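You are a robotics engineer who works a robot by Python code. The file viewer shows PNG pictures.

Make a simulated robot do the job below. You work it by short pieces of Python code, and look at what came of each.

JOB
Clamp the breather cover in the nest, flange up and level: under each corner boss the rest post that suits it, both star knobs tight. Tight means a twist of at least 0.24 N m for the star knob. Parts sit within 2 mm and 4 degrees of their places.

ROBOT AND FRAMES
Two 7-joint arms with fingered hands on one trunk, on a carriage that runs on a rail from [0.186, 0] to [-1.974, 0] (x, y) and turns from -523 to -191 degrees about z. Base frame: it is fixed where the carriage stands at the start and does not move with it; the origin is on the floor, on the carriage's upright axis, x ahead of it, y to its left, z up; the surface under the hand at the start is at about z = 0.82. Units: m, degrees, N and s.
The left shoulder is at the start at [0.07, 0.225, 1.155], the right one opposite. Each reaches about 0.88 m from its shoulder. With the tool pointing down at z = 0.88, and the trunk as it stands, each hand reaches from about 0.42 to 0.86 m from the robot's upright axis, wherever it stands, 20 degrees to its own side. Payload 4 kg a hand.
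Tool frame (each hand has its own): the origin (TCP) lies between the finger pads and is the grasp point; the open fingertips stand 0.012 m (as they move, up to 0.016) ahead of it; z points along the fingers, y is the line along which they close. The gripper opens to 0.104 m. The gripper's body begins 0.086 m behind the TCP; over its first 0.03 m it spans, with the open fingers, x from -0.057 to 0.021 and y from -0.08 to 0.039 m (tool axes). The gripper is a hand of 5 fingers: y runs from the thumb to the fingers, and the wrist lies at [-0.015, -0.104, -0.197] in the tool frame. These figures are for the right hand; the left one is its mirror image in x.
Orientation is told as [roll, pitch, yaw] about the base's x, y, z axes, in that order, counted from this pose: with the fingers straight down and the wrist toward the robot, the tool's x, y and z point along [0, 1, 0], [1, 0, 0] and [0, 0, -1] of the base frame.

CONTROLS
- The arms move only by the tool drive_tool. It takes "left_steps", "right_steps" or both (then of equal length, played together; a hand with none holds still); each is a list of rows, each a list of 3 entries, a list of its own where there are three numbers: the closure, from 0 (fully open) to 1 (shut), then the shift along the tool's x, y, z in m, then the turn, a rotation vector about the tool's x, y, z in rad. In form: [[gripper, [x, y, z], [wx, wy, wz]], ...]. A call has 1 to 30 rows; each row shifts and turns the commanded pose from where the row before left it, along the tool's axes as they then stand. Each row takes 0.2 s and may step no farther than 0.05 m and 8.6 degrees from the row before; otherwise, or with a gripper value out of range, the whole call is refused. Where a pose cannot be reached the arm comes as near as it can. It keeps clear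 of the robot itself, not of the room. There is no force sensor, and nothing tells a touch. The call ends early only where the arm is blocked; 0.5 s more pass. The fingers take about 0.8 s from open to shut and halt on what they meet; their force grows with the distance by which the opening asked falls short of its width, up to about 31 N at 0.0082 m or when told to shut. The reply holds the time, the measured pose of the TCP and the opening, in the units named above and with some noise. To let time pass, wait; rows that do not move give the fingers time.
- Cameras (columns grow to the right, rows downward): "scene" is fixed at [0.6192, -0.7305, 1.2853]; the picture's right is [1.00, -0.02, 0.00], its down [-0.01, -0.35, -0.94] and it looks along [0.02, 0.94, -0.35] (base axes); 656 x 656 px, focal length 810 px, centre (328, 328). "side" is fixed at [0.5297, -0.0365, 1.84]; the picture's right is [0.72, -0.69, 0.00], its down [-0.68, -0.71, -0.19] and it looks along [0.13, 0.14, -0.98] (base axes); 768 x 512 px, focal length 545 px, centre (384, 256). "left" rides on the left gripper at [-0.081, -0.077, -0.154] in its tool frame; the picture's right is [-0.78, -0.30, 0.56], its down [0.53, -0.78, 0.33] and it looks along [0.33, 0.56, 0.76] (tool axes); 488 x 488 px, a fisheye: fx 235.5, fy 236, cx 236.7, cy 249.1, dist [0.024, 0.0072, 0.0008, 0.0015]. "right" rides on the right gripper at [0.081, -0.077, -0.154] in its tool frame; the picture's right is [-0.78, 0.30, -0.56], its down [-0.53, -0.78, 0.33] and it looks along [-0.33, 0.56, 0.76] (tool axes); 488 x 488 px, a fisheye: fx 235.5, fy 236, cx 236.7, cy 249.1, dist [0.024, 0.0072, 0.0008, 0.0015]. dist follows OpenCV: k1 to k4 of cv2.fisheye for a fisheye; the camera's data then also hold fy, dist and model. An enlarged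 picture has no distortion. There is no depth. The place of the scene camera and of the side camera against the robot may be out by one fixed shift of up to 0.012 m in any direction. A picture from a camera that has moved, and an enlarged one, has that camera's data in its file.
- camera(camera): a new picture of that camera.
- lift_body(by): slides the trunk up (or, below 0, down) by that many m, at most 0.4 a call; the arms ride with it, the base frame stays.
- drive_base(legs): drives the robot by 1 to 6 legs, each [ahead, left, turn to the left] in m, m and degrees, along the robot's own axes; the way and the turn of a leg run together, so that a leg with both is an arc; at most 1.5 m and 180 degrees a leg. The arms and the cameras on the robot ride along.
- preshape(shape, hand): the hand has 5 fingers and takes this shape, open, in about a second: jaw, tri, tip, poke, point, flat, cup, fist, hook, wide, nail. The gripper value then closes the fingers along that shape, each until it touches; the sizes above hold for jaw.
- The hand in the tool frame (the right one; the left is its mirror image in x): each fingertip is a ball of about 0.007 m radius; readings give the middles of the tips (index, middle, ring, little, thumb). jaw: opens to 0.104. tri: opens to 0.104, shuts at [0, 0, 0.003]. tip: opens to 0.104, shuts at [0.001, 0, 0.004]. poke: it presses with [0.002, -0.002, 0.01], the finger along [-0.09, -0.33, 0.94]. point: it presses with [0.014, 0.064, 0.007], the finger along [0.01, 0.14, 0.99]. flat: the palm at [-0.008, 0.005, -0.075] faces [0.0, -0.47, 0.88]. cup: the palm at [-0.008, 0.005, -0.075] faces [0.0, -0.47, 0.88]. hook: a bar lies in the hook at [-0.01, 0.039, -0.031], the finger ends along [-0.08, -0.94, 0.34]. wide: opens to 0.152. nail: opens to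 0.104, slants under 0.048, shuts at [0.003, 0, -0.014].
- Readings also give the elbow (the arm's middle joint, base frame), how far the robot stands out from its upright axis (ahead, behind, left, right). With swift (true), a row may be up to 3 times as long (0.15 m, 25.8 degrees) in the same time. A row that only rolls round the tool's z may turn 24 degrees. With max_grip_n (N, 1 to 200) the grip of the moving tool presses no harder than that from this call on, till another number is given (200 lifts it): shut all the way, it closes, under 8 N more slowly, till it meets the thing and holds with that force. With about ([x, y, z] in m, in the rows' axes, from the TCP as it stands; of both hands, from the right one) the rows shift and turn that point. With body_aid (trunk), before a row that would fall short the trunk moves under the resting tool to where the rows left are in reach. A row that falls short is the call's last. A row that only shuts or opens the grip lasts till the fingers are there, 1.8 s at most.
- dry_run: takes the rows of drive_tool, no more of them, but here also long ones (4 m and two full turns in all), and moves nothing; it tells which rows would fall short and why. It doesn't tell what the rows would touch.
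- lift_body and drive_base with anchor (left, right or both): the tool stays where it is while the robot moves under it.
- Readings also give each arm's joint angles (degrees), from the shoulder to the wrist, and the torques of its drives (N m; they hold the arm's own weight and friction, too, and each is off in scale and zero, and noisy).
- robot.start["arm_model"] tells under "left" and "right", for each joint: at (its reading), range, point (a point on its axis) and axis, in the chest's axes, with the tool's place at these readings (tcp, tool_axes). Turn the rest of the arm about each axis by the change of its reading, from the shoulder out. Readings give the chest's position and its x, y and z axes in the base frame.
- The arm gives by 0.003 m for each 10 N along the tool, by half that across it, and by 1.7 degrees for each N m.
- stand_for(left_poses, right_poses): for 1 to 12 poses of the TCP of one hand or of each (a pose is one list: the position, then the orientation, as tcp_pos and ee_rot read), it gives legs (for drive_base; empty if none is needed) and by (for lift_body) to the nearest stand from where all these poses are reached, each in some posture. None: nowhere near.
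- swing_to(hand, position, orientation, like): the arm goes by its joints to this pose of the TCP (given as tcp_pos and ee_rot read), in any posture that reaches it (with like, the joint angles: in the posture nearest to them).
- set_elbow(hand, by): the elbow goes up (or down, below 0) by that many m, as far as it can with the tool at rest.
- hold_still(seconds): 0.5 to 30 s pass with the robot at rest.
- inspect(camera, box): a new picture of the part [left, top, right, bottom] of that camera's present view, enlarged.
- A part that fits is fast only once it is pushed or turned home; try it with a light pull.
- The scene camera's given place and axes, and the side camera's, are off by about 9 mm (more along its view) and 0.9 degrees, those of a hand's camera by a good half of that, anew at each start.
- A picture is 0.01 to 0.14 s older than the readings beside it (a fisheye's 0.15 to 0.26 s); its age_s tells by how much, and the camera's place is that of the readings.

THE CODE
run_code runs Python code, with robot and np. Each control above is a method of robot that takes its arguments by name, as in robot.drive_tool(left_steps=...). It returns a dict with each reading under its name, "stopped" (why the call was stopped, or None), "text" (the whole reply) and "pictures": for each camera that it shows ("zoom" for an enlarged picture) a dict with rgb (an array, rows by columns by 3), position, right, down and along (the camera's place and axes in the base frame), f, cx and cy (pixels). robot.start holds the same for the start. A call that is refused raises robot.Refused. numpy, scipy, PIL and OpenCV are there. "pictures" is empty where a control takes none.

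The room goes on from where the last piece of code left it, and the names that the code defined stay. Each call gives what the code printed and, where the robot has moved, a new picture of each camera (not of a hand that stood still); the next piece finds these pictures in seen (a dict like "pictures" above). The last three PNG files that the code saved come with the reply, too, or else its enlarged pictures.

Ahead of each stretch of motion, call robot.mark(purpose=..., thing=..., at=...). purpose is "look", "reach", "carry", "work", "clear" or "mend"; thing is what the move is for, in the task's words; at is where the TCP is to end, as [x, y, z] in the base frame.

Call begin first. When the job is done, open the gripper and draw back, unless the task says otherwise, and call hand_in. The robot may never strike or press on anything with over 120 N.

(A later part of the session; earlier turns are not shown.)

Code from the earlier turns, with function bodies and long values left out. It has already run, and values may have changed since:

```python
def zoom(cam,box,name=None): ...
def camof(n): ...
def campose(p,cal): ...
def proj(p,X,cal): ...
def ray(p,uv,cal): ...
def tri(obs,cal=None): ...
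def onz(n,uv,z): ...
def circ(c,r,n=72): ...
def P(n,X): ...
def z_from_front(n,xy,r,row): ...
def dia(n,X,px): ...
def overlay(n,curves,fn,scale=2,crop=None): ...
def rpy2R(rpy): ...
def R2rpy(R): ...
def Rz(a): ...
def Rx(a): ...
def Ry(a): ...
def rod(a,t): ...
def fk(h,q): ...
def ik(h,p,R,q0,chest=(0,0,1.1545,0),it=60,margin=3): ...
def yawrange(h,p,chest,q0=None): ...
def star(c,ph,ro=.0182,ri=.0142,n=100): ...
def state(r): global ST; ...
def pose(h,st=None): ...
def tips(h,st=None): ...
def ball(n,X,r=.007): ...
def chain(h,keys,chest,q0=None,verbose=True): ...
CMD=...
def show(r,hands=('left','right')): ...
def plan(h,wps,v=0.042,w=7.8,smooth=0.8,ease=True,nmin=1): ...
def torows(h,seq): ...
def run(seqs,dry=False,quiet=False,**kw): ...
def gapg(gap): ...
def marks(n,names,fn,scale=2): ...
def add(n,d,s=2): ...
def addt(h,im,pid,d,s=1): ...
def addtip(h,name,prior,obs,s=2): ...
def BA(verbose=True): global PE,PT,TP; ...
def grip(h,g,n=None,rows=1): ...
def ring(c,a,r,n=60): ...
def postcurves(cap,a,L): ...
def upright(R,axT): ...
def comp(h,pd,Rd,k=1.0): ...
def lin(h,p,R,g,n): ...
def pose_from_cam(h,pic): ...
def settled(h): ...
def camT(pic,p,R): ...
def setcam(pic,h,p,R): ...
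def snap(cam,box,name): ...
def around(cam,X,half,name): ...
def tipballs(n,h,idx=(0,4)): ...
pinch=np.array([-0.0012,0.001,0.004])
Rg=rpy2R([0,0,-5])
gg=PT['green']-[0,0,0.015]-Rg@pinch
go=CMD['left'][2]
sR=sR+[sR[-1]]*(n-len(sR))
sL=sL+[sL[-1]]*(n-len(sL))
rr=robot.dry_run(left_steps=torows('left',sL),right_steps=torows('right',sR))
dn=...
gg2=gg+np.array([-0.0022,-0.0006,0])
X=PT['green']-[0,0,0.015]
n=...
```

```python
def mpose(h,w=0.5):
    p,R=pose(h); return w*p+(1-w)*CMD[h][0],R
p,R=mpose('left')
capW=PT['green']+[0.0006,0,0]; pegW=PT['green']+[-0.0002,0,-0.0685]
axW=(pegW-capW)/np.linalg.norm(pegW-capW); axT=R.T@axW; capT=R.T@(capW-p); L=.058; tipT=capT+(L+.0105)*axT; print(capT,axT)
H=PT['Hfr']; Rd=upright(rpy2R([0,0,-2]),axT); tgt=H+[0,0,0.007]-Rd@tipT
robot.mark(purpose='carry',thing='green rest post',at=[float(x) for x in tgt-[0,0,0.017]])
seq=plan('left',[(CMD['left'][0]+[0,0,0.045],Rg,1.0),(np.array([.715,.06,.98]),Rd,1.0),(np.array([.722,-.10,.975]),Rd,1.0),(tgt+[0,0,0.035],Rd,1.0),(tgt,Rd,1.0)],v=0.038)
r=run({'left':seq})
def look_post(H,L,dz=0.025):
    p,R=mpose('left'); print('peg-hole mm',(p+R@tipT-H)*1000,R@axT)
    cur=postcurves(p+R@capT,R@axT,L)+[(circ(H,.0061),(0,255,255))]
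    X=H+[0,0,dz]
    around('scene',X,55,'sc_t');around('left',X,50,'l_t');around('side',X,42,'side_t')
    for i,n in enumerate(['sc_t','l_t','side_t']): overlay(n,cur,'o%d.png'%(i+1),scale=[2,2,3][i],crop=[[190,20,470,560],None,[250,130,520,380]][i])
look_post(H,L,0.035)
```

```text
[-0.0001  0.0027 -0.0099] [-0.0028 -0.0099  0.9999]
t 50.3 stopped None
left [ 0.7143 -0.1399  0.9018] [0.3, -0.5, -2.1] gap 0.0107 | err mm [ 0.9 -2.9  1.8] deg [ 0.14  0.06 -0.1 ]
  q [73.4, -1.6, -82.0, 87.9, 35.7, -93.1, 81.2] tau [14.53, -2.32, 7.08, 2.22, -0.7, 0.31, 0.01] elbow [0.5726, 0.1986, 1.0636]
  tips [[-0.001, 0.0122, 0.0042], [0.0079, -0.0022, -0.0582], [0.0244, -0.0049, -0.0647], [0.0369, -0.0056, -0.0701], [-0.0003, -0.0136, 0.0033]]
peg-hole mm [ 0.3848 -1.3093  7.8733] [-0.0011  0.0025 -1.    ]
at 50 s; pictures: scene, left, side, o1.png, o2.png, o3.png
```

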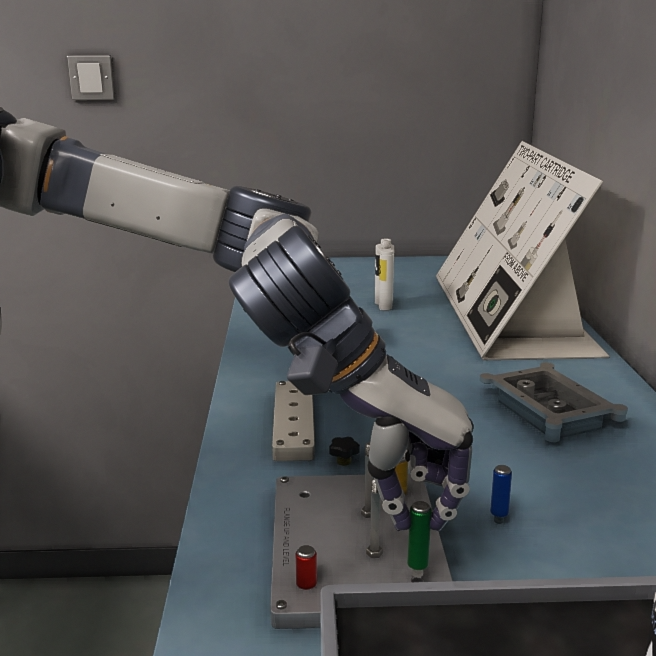

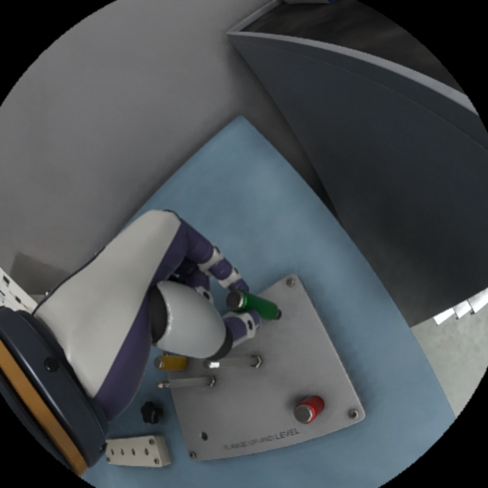

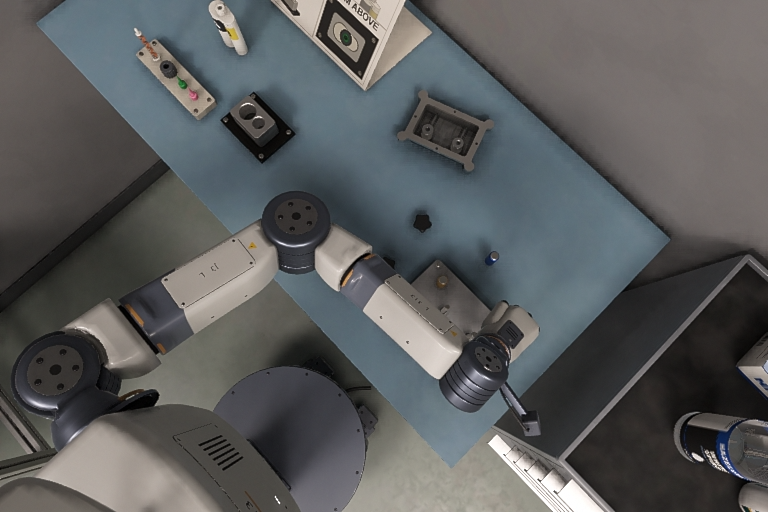

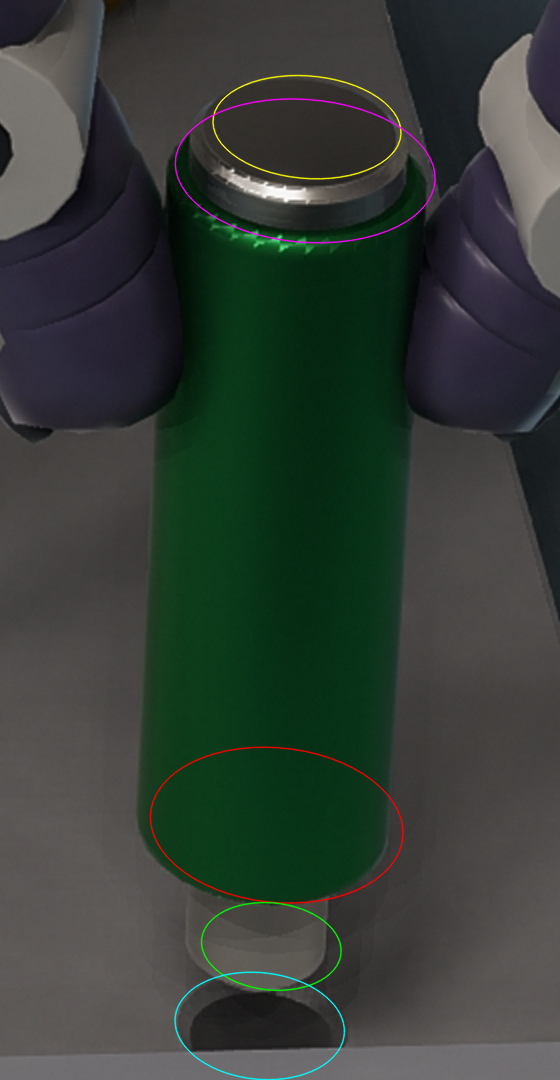

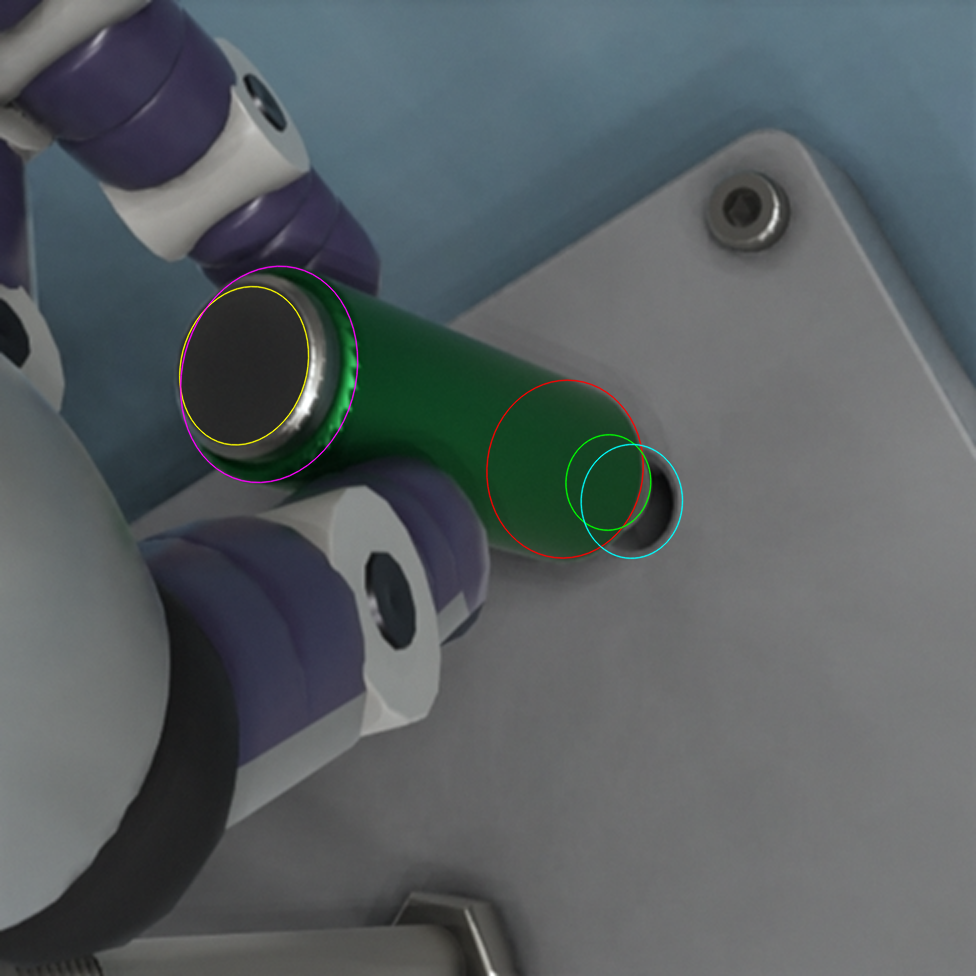

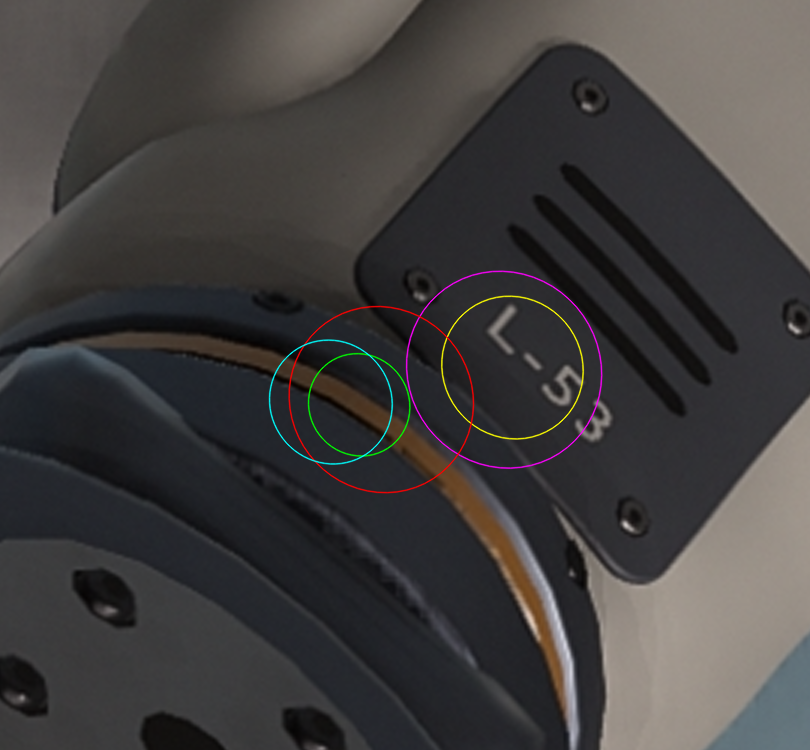

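```python
p,R,g=CMD['left']
r=run({'left':[(p+[0.0005,0.0003,-dz],R,1.0) for dz in (0.004,0.0065,0.009,0.012,0.016,0.0185)]})
X=H+[0,0,0.03]
around('scene',X,55,'sc_t');around('left',X,50,'l_t')
cur=postcurves(H+[0,0,L],dn,L)
for i,n in enumerate(['sc_t','l_t']): overlay(n,cur,'o%d.png'%(i+1),scale=[2,1,3][i],crop=[[190,100,470,560],None][i])
```

```text
t 51.8 stopped None
left [ 0.7147 -0.138   0.8907] [0.1, -0.9, -2.3] gap 0.0109 | err mm [ 0.8 -1.3  9.2] deg [-0.07 -0.33 -0.3 ]
  q [72.2, -1.4, -82.7, 87.7, 34.2, -92.1, 81.6] tau [8.75, -1.75, 2.61, 1.13, 0.66, -0.01, -0.1] elbow [0.5711, 0.1955, 1.0561]
  tips [[-0.001, 0.0122, 0.0042], [0.0079, -0.0022, -0.0582], [0.0244, -0.0049, -0.0647], [0.0369, -0.0056, -0.0701], [-0.0003, -0.0136, 0.0033]]
at 52 s; pictures: scene, left, side, o1.png, o2.png
```

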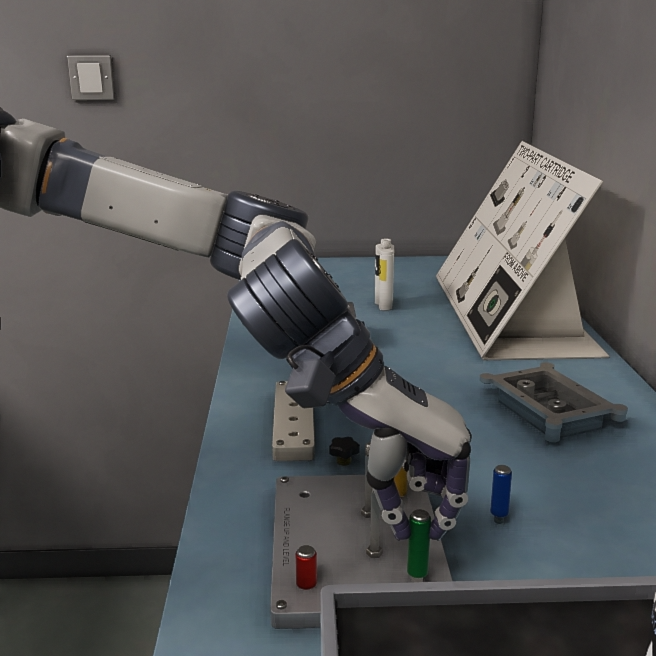

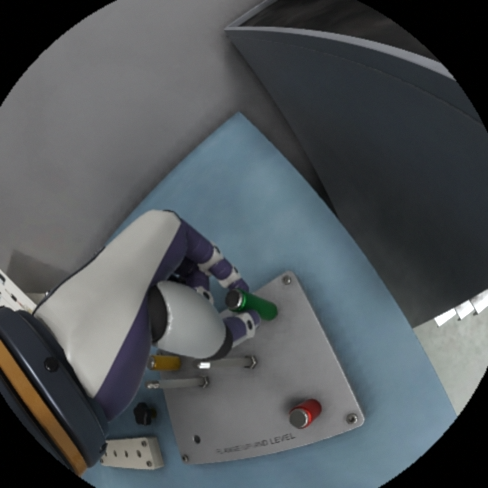

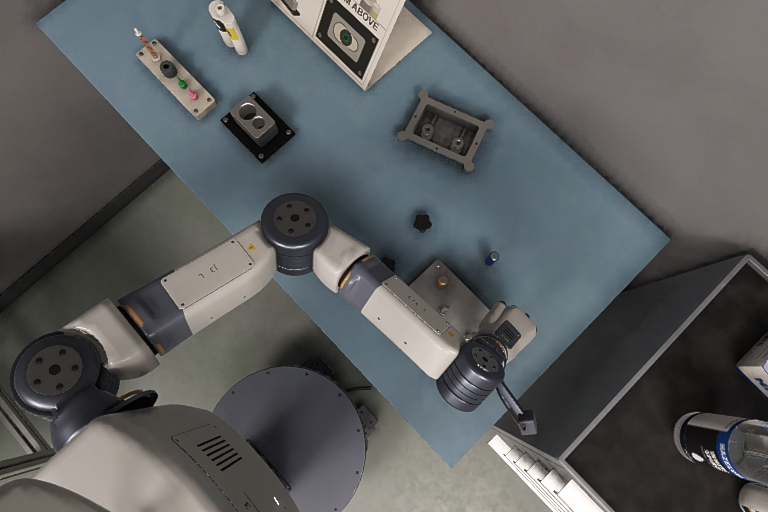

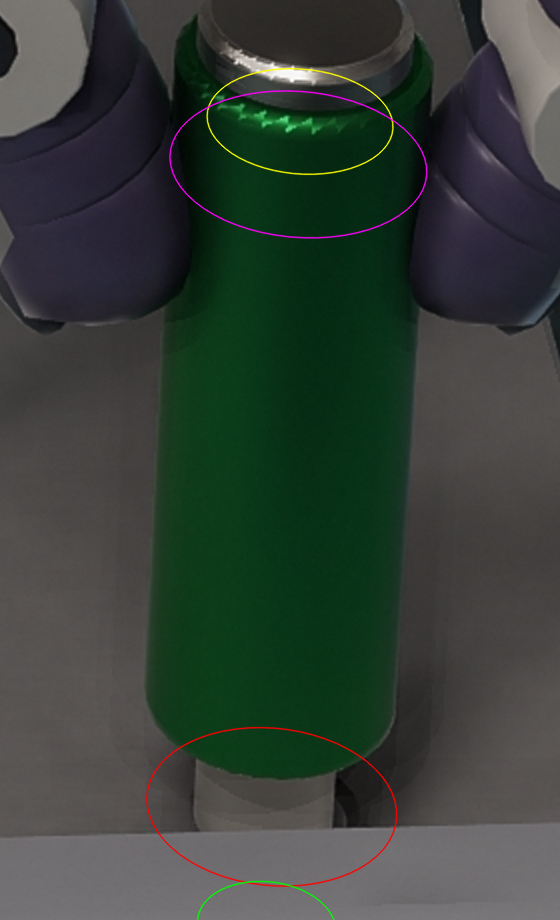

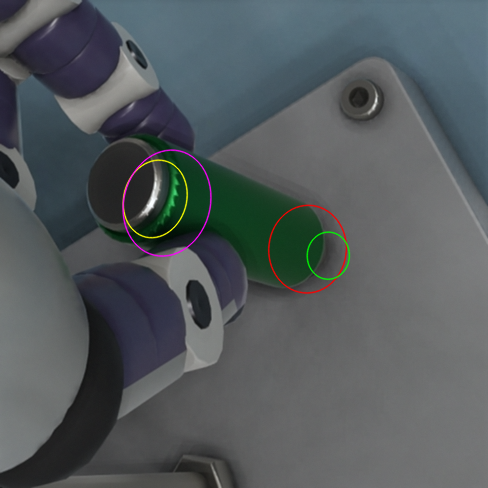

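```python
around('scene',H+[0,0,0.035],55,'sc_t');snap('left',[205,255,375,425],'l_t2');around('left',H+[0,0,0.035],50,'l_t')
cur=postcurves(H+[0,0,L+.0088],dn,L)+[(circ(H,.0061),(0,255,255)),(circ(PT['Bfr'],.0045),(0,255,255))]
for i,n in enumerate(['sc_t','l_t']): overlay(n,cur,'o%d.png'%(i+1),scale=[2,2,3][i],crop=[[190,60,470,560],None][i])
marks('l_t2',['Bfr','Bnr','Sr','Hfr'],'o3.png')
```

```text
at 52 s; pictures: o1.png, o2.png, o3.png
```

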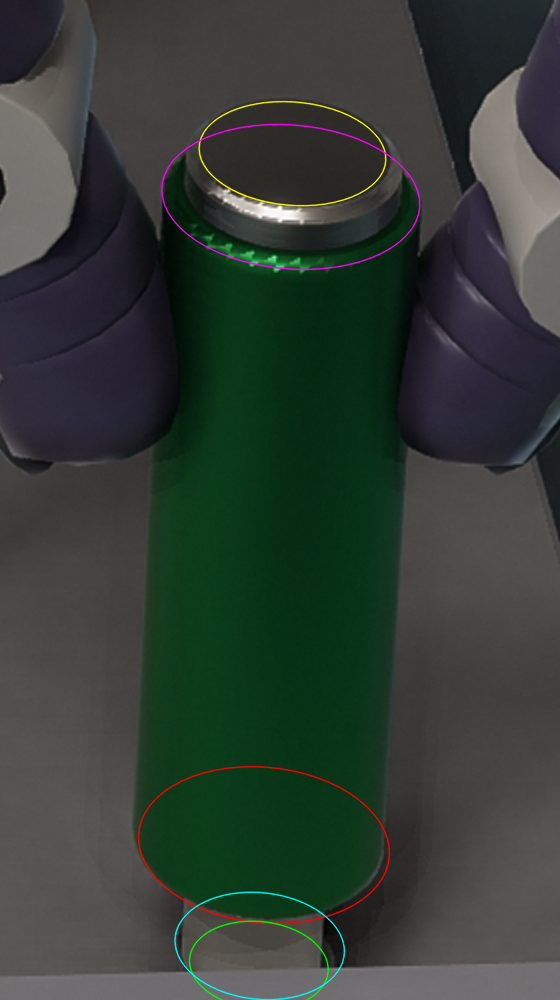

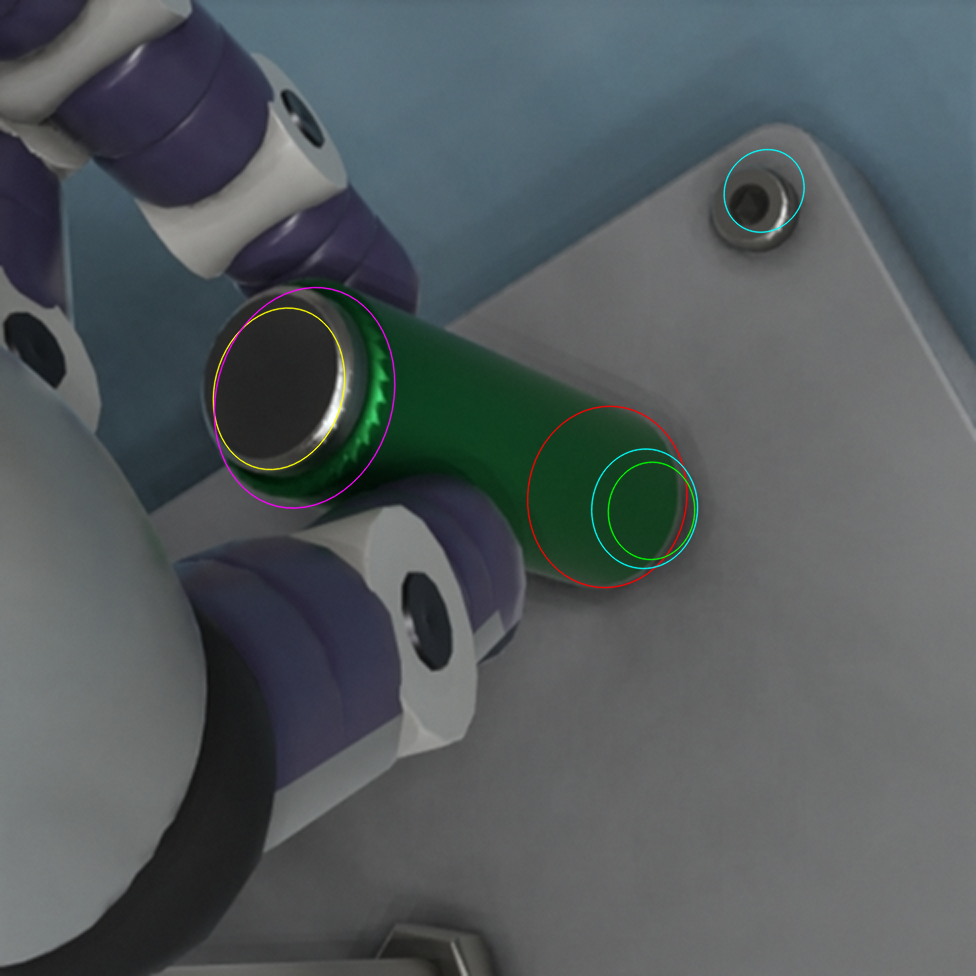

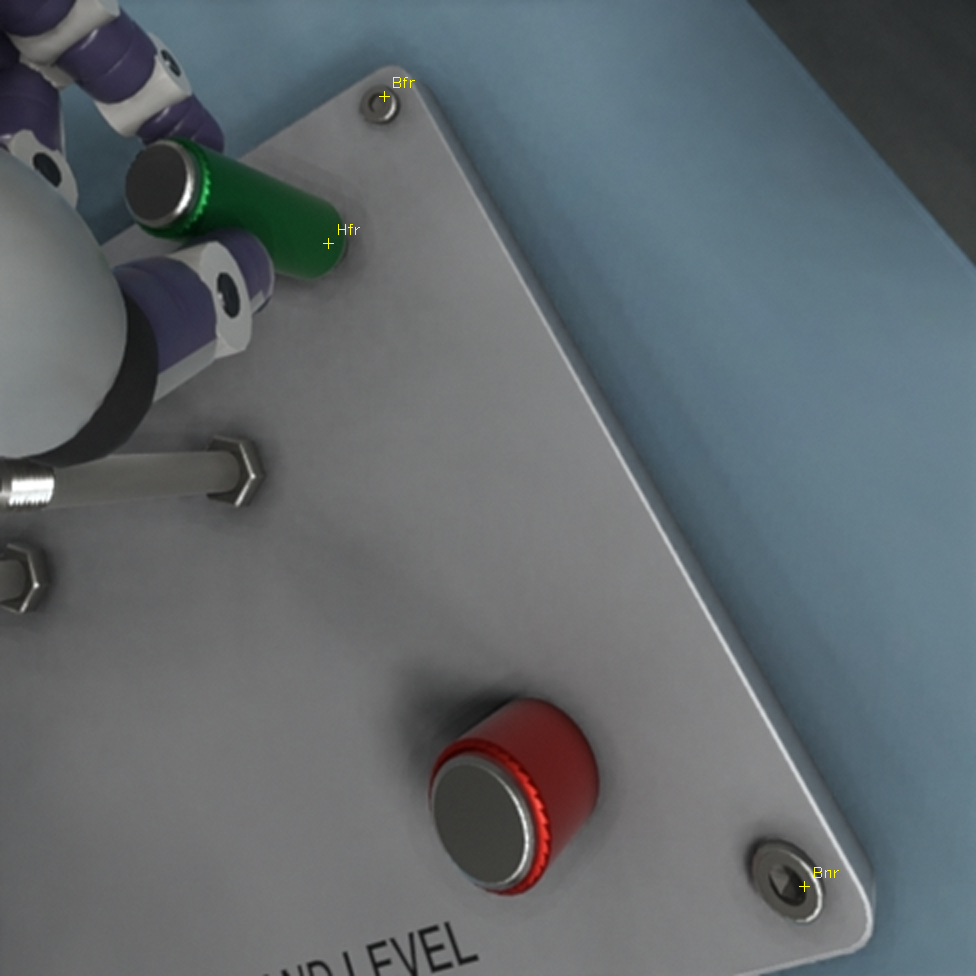

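```python
robot.mark(purpose='work',thing='green rest post',at=[float(x) for x in CMD['left'][0]])
p,R,g=CMD['left']
offs=[(0.0005,0.0005,0.005),(0.0015,0.0012,0.005),(0.0005,0.002,0.0048),(0.0006,0.0008,0.0045)]
r=run({'left':[(p+np.array(o),R,1.0) for o in offs]})
around('scene',H+[0,0,0.035],55,'sc_t')
overlay('sc_t',postcurves(H+[0,0,L+.0088],dn,L),'o1.png',scale=2,crop=[190,60,470,560])
```

```text
t 53.1 stopped None
left [ 0.7152 -0.1364  0.888 ] [0.3, -0.5, -2.2] gap 0.0087 | err mm [ 0.7 -0.5  2. ] deg [ 0.14  0.06 -0.2 ]
  q [72.0, -1.1, -82.8, 87.8, 34.3, -92.1, 81.5] tau [14.37, -3.41, 6.89, 2.63, -0.52, 0.14, 0.01] elbow [0.5721, 0.2007, 1.0526]
  tips [[-0.0009, 0.0128, 0.005], [0.0075, -0.0025, -0.0593], [0.025, -0.0054, -0.0655], [0.0369, -0.0056, -0.0701], [0.0013, -0.0131, 0.0027]]
at 53 s; pictures: scene, left, side, o1.png
```

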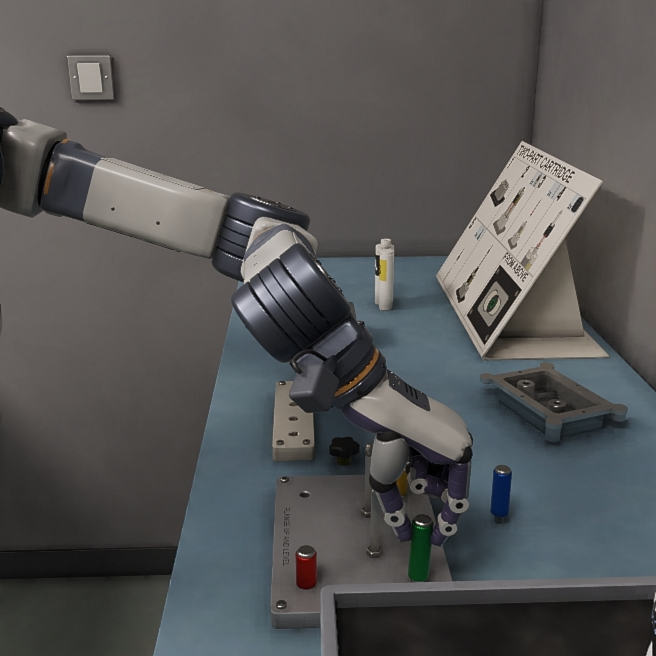

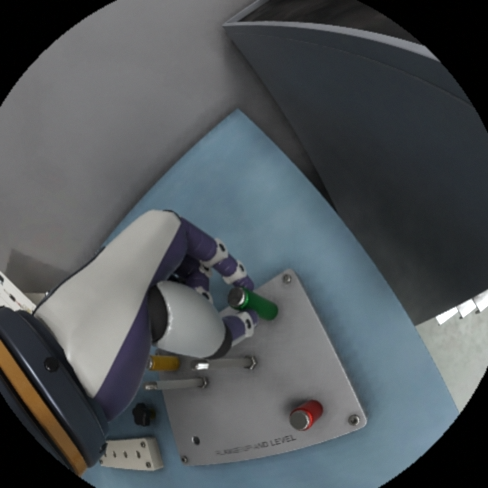

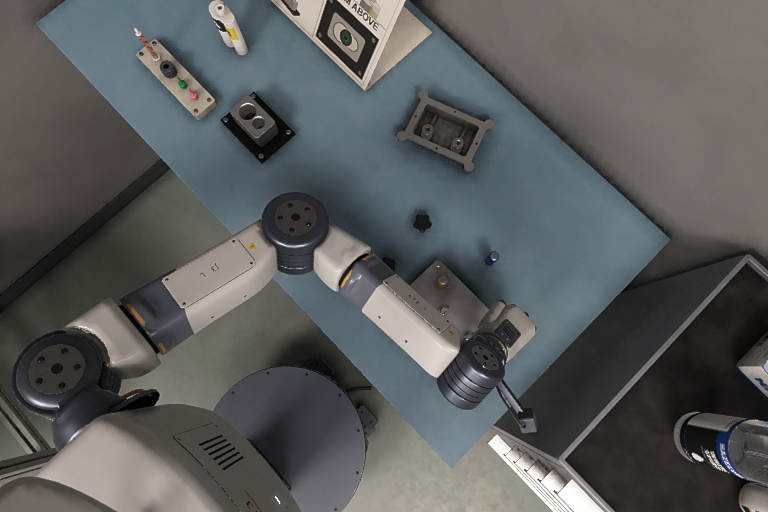

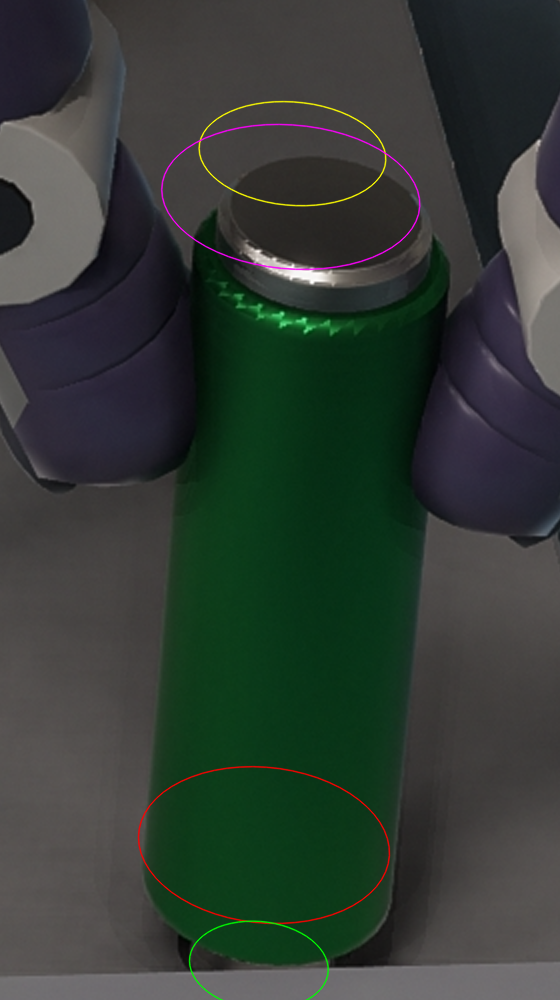

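```python
p,R,g=CMD['left']
r=run({'left':[(p+np.array(o),R,1.0) for o in [(-0.001,0,-0.002),(-0.0015,0,-0.0045),(-0.0015,0,-0.007)]]})
around('scene',H+[0,0,0.035],55,'sc_t')
overlay('sc_t',postcurves(H+[0,0,L],dn,L),'o1.png',scale=2,crop=[190,60,470,560])
```

```text
t 54.0 stopped None
left [ 0.7136 -0.1364  0.8816] [0.3, -0.5, -2.2] gap 0.0093 | err mm [ 0.6 -0.5  2.6] deg [ 0.14  0.06 -0.2 ]
  q [71.5, -1.1, -83.2, 87.7, 33.7, -91.7, 81.7] tau [13.28, -3.03, 6.32, 2.33, -0.07, 0.32, 0.0] elbow [0.5708, 0.2004, 1.0502]
  tips [[-0.0034, 0.0115, 0.0049], [0.0075, -0.0025, -0.0593], [0.025, -0.0054, -0.0655], [0.0369, -0.0056, -0.0701], [-0.0018, -0.0142, 0.0024]]
at 54 s; pictures: scene, left, side, o1.png
```

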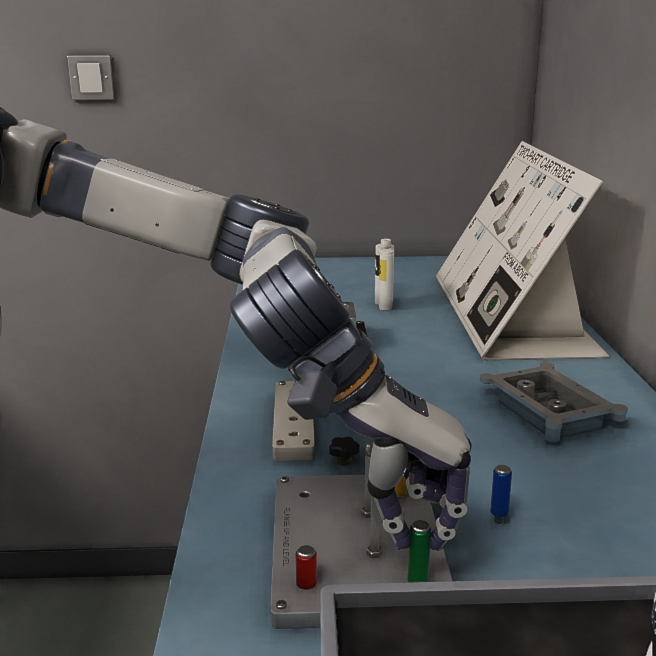

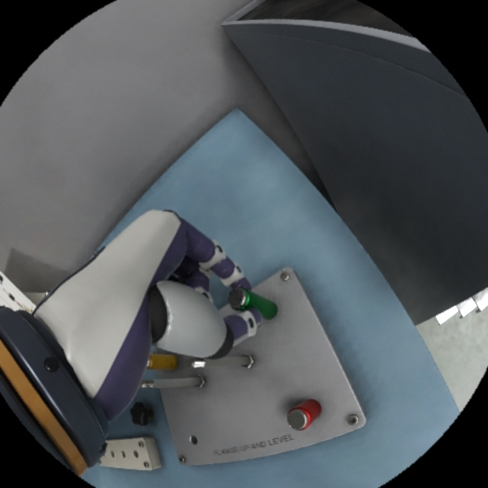

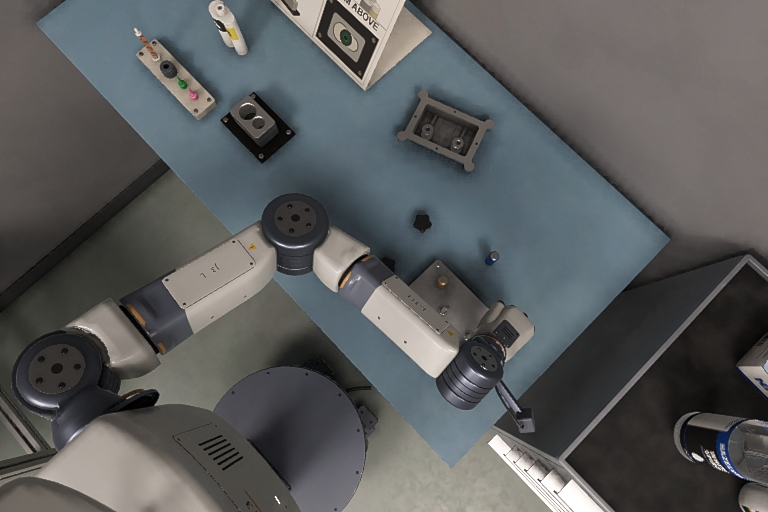

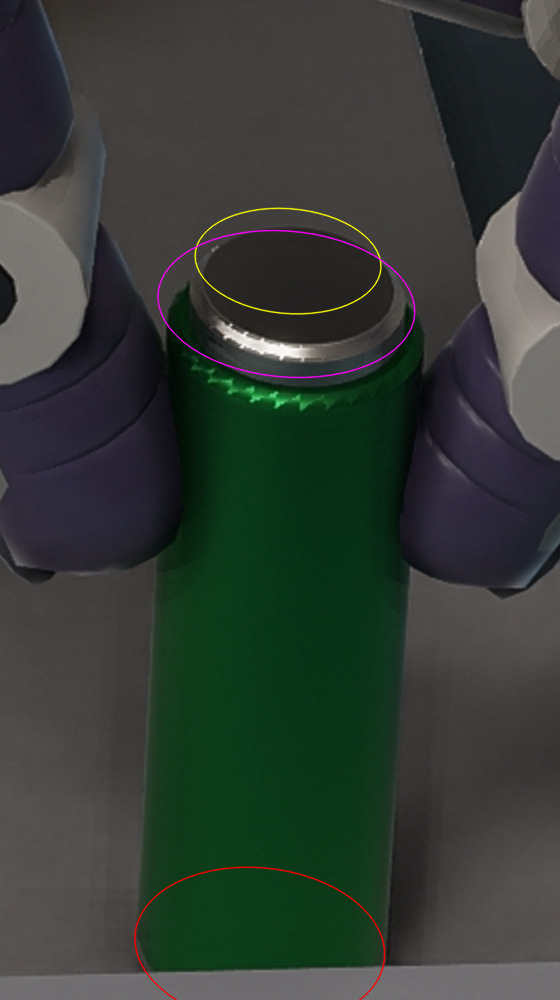

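```python
p,R,g=CMD['left']; go=gapg(0.04)
robot.mark(purpose='clear',thing='green rest post',at=[float(x) for x in p+[0,0,0.05]])
r=run({'left':[(p+[-0.0003,0.0015,0.0003],R,1.0),(p+[-0.0003,0.002,0.001],R,0.8),(p+[0,0.002,0.002],R,go),(p+[0,0.002,0.003],R,go)]},quiet=True)
pinch=np.array([-0.0006,0.0033,0.004])
Rb=rpy2R([0,0,-8]); gb=PT['blue']-[0,0,0.015]-Rb@pinch
robot.mark(purpose='reach',thing='blue rest post',at=[float(x) for x in gb])
seq=plan('left',[(p+[0.004,0.002,0.055],R,go),(gb+[-0.01,-0.01,0.075],Rb,go),(gb+[0,0,0.03],Rb,go)],v=0.03)
r=run({'left':seq})
X=PT['blue']
around('scene',X,55,'sc_t');around('left',X,60,'l_t');around('scene',H+[0,0,0.035],55,'sc_t2')
for i,n in enumerate(['sc_t','l_t']): overlay(n,postcurves(X,dn,.05)+tipballs(n,'left'),'o%d.png'%(i+1),scale=[1,2,1][i])
overlay('sc_t2',postcurves(H+[0,0,L],dn,L),'o3.png',scale=2,crop=[190,100,470,560])
```

```text
t 58.5 stopped None
left [ 0.8112 -0.0267  0.8998] [0.2, 0.1, -8.2] gap 0.0403 | err mm [0.9 0.3 1.7] deg [ 0.21  0.07 -0.2 ]
  q [73.6, 14.0, -77.4, 84.4, 41.1, -78.0, 61.0] tau [16.0, -0.66, 7.34, 2.42, -0.6, 0.36, 0.03] elbow [0.5684, 0.2879, 1.0629]
  tips [[-0.0008, 0.027, 0.0043], [0.0079, -0.0039, -0.0461], [0.0251, -0.0074, -0.0552], [0.0362, -0.008, -0.0617], [-0.0004, -0.0282, 0.0022]]
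at 59 s; pictures: scene, left, side, o1.png, o2.png, o3.png
```

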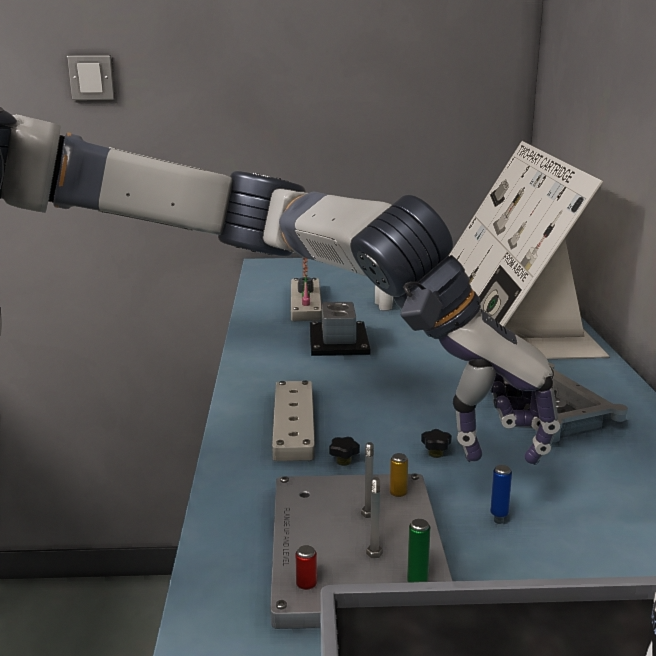

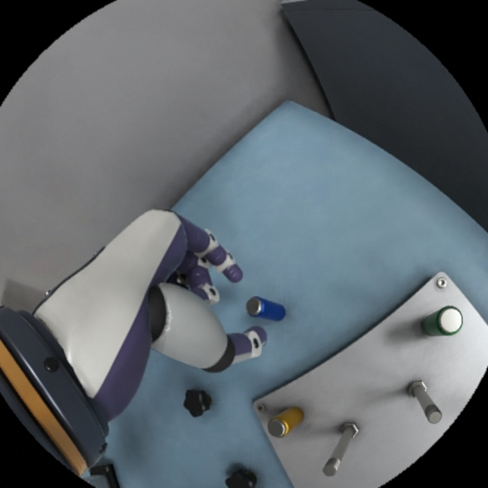

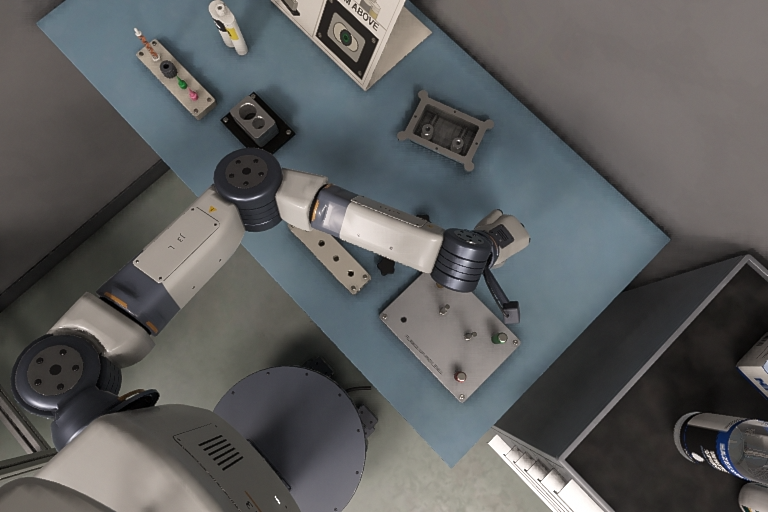

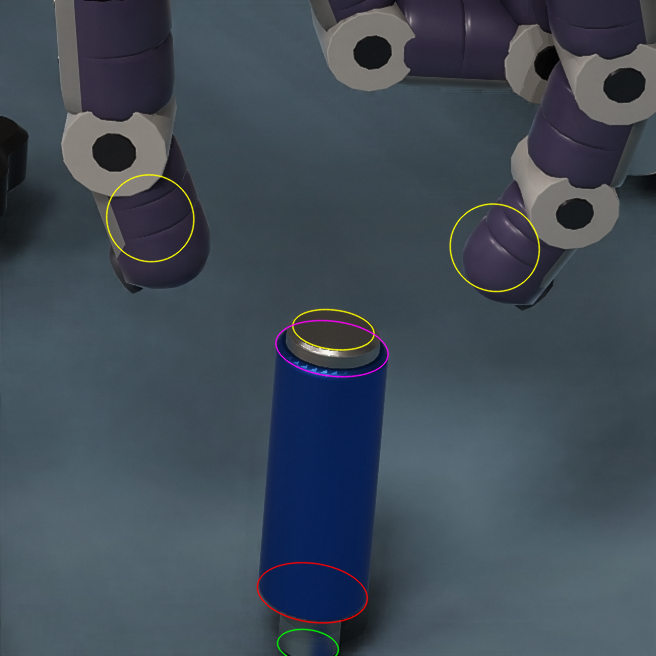

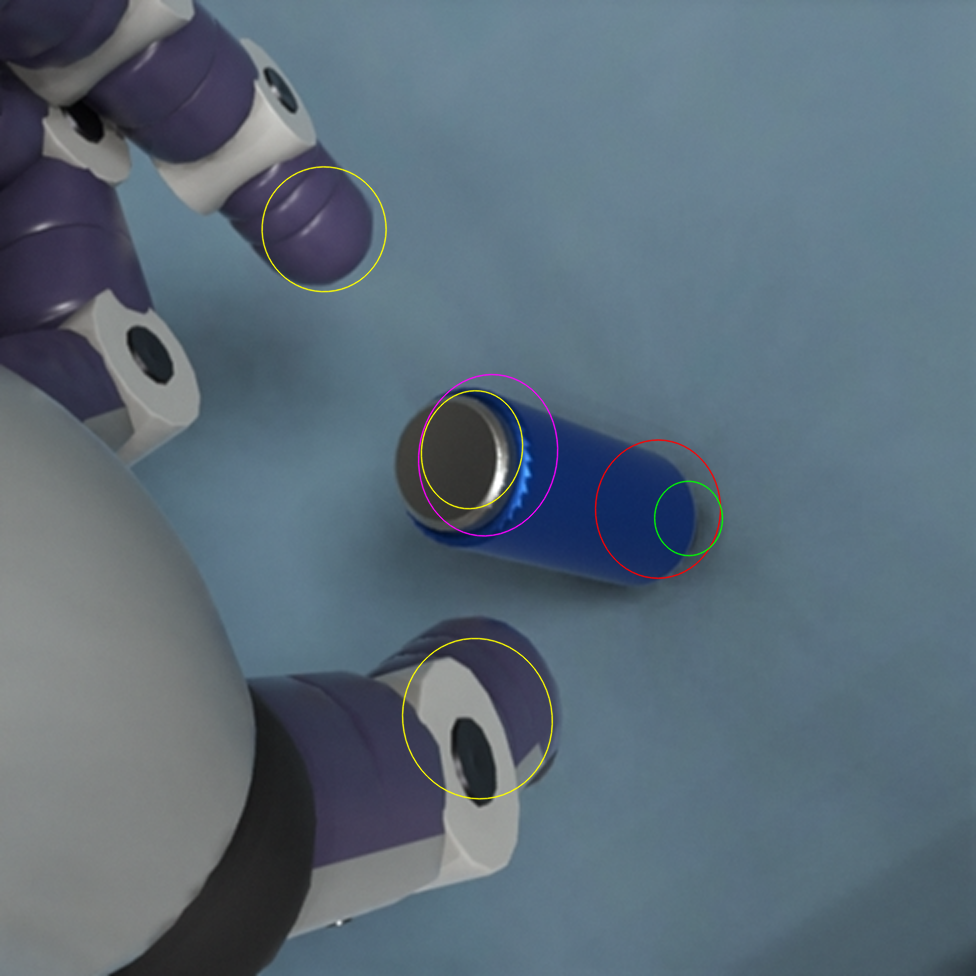

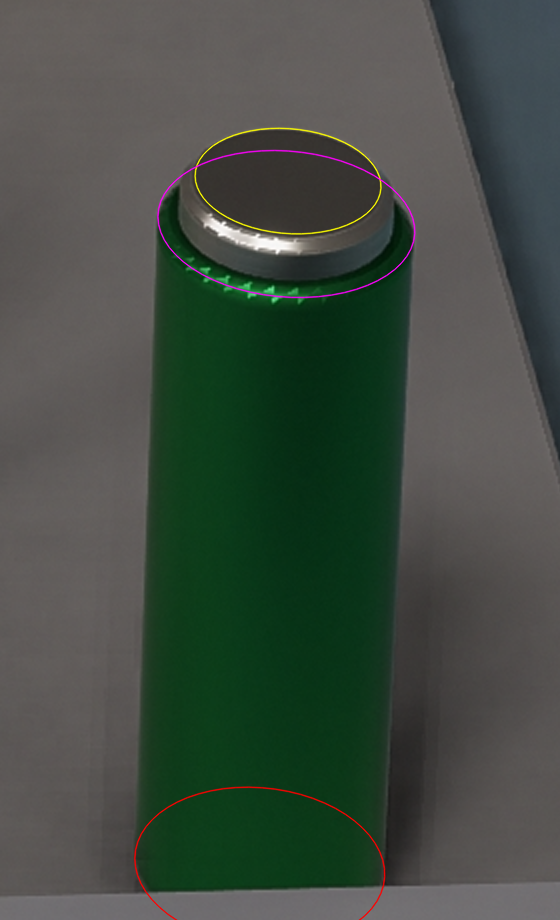

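```python
gb2=gb+np.array([0.0005,0.0015,0.001])
r=run({'left':plan('left',[(gb2+[0,0,0.012],Rb,gapg(0.036)),(gb2,Rb,gapg(0.030))],v=0.014,smooth=0.5)})
r=grip('left',1.0,18)
X=PT['blue']-[0,0,0.02]
around('scene',X,55,'sc_t');around('left',X,60,'l_t')
for i,n in enumerate(['sc_t','l_t']): overlay(n,postcurves(PT['blue'],dn,.05),'o%d.png'%(i+1),scale=[1,2,1][i])
```

```text
t 60.0 stopped None
left [ 0.8106 -0.0279  0.8705] [0.2, 0.0, -8.1] gap 0.03 | err mm [-0.2 -2.4  1.4] deg [ 0.2  -0.03 -0.1 ]
  q [71.9, 14.0, -79.6, 83.2, 39.5, -75.0, 62.1] tau [16.3, -1.19, 7.52, 2.37, -0.51, 0.42, -0.04] elbow [0.5686, 0.2886, 1.0576]
  tips [[0.0001, 0.0225, 0.0039], [0.0078, -0.0032, -0.0467], [0.0251, -0.0074, -0.0552], [0.0366, -0.0082, -0.0612], [0.0004, -0.0227, 0.0033]]
t 61.5 stopped None
left [ 0.8106 -0.0278  0.8704] [0.2, 0.0, -8.1] gap 0.0109 | err mm [-0.2 -2.3  1.3] deg [ 0.2  -0.03 -0.1 ]
  q [71.9, 14.0, -79.6, 83.2, 39.5, -75.0, 62.2] tau [16.6, -1.26, 7.4, 2.37, -0.52, 0.45, -0.02] elbow [0.5686, 0.2886, 1.0576]
  tips [[-0.0003, 0.0113, 0.0046], [0.0076, -0.0029, -0.0541], [0.0247, -0.0071, -0.0619], [0.0361, -0.0084, -0.0682], [0.0005, -0.016, 0.0036]]
at 62 s; pictures: scene, left, side, o1.png, o2.png
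```

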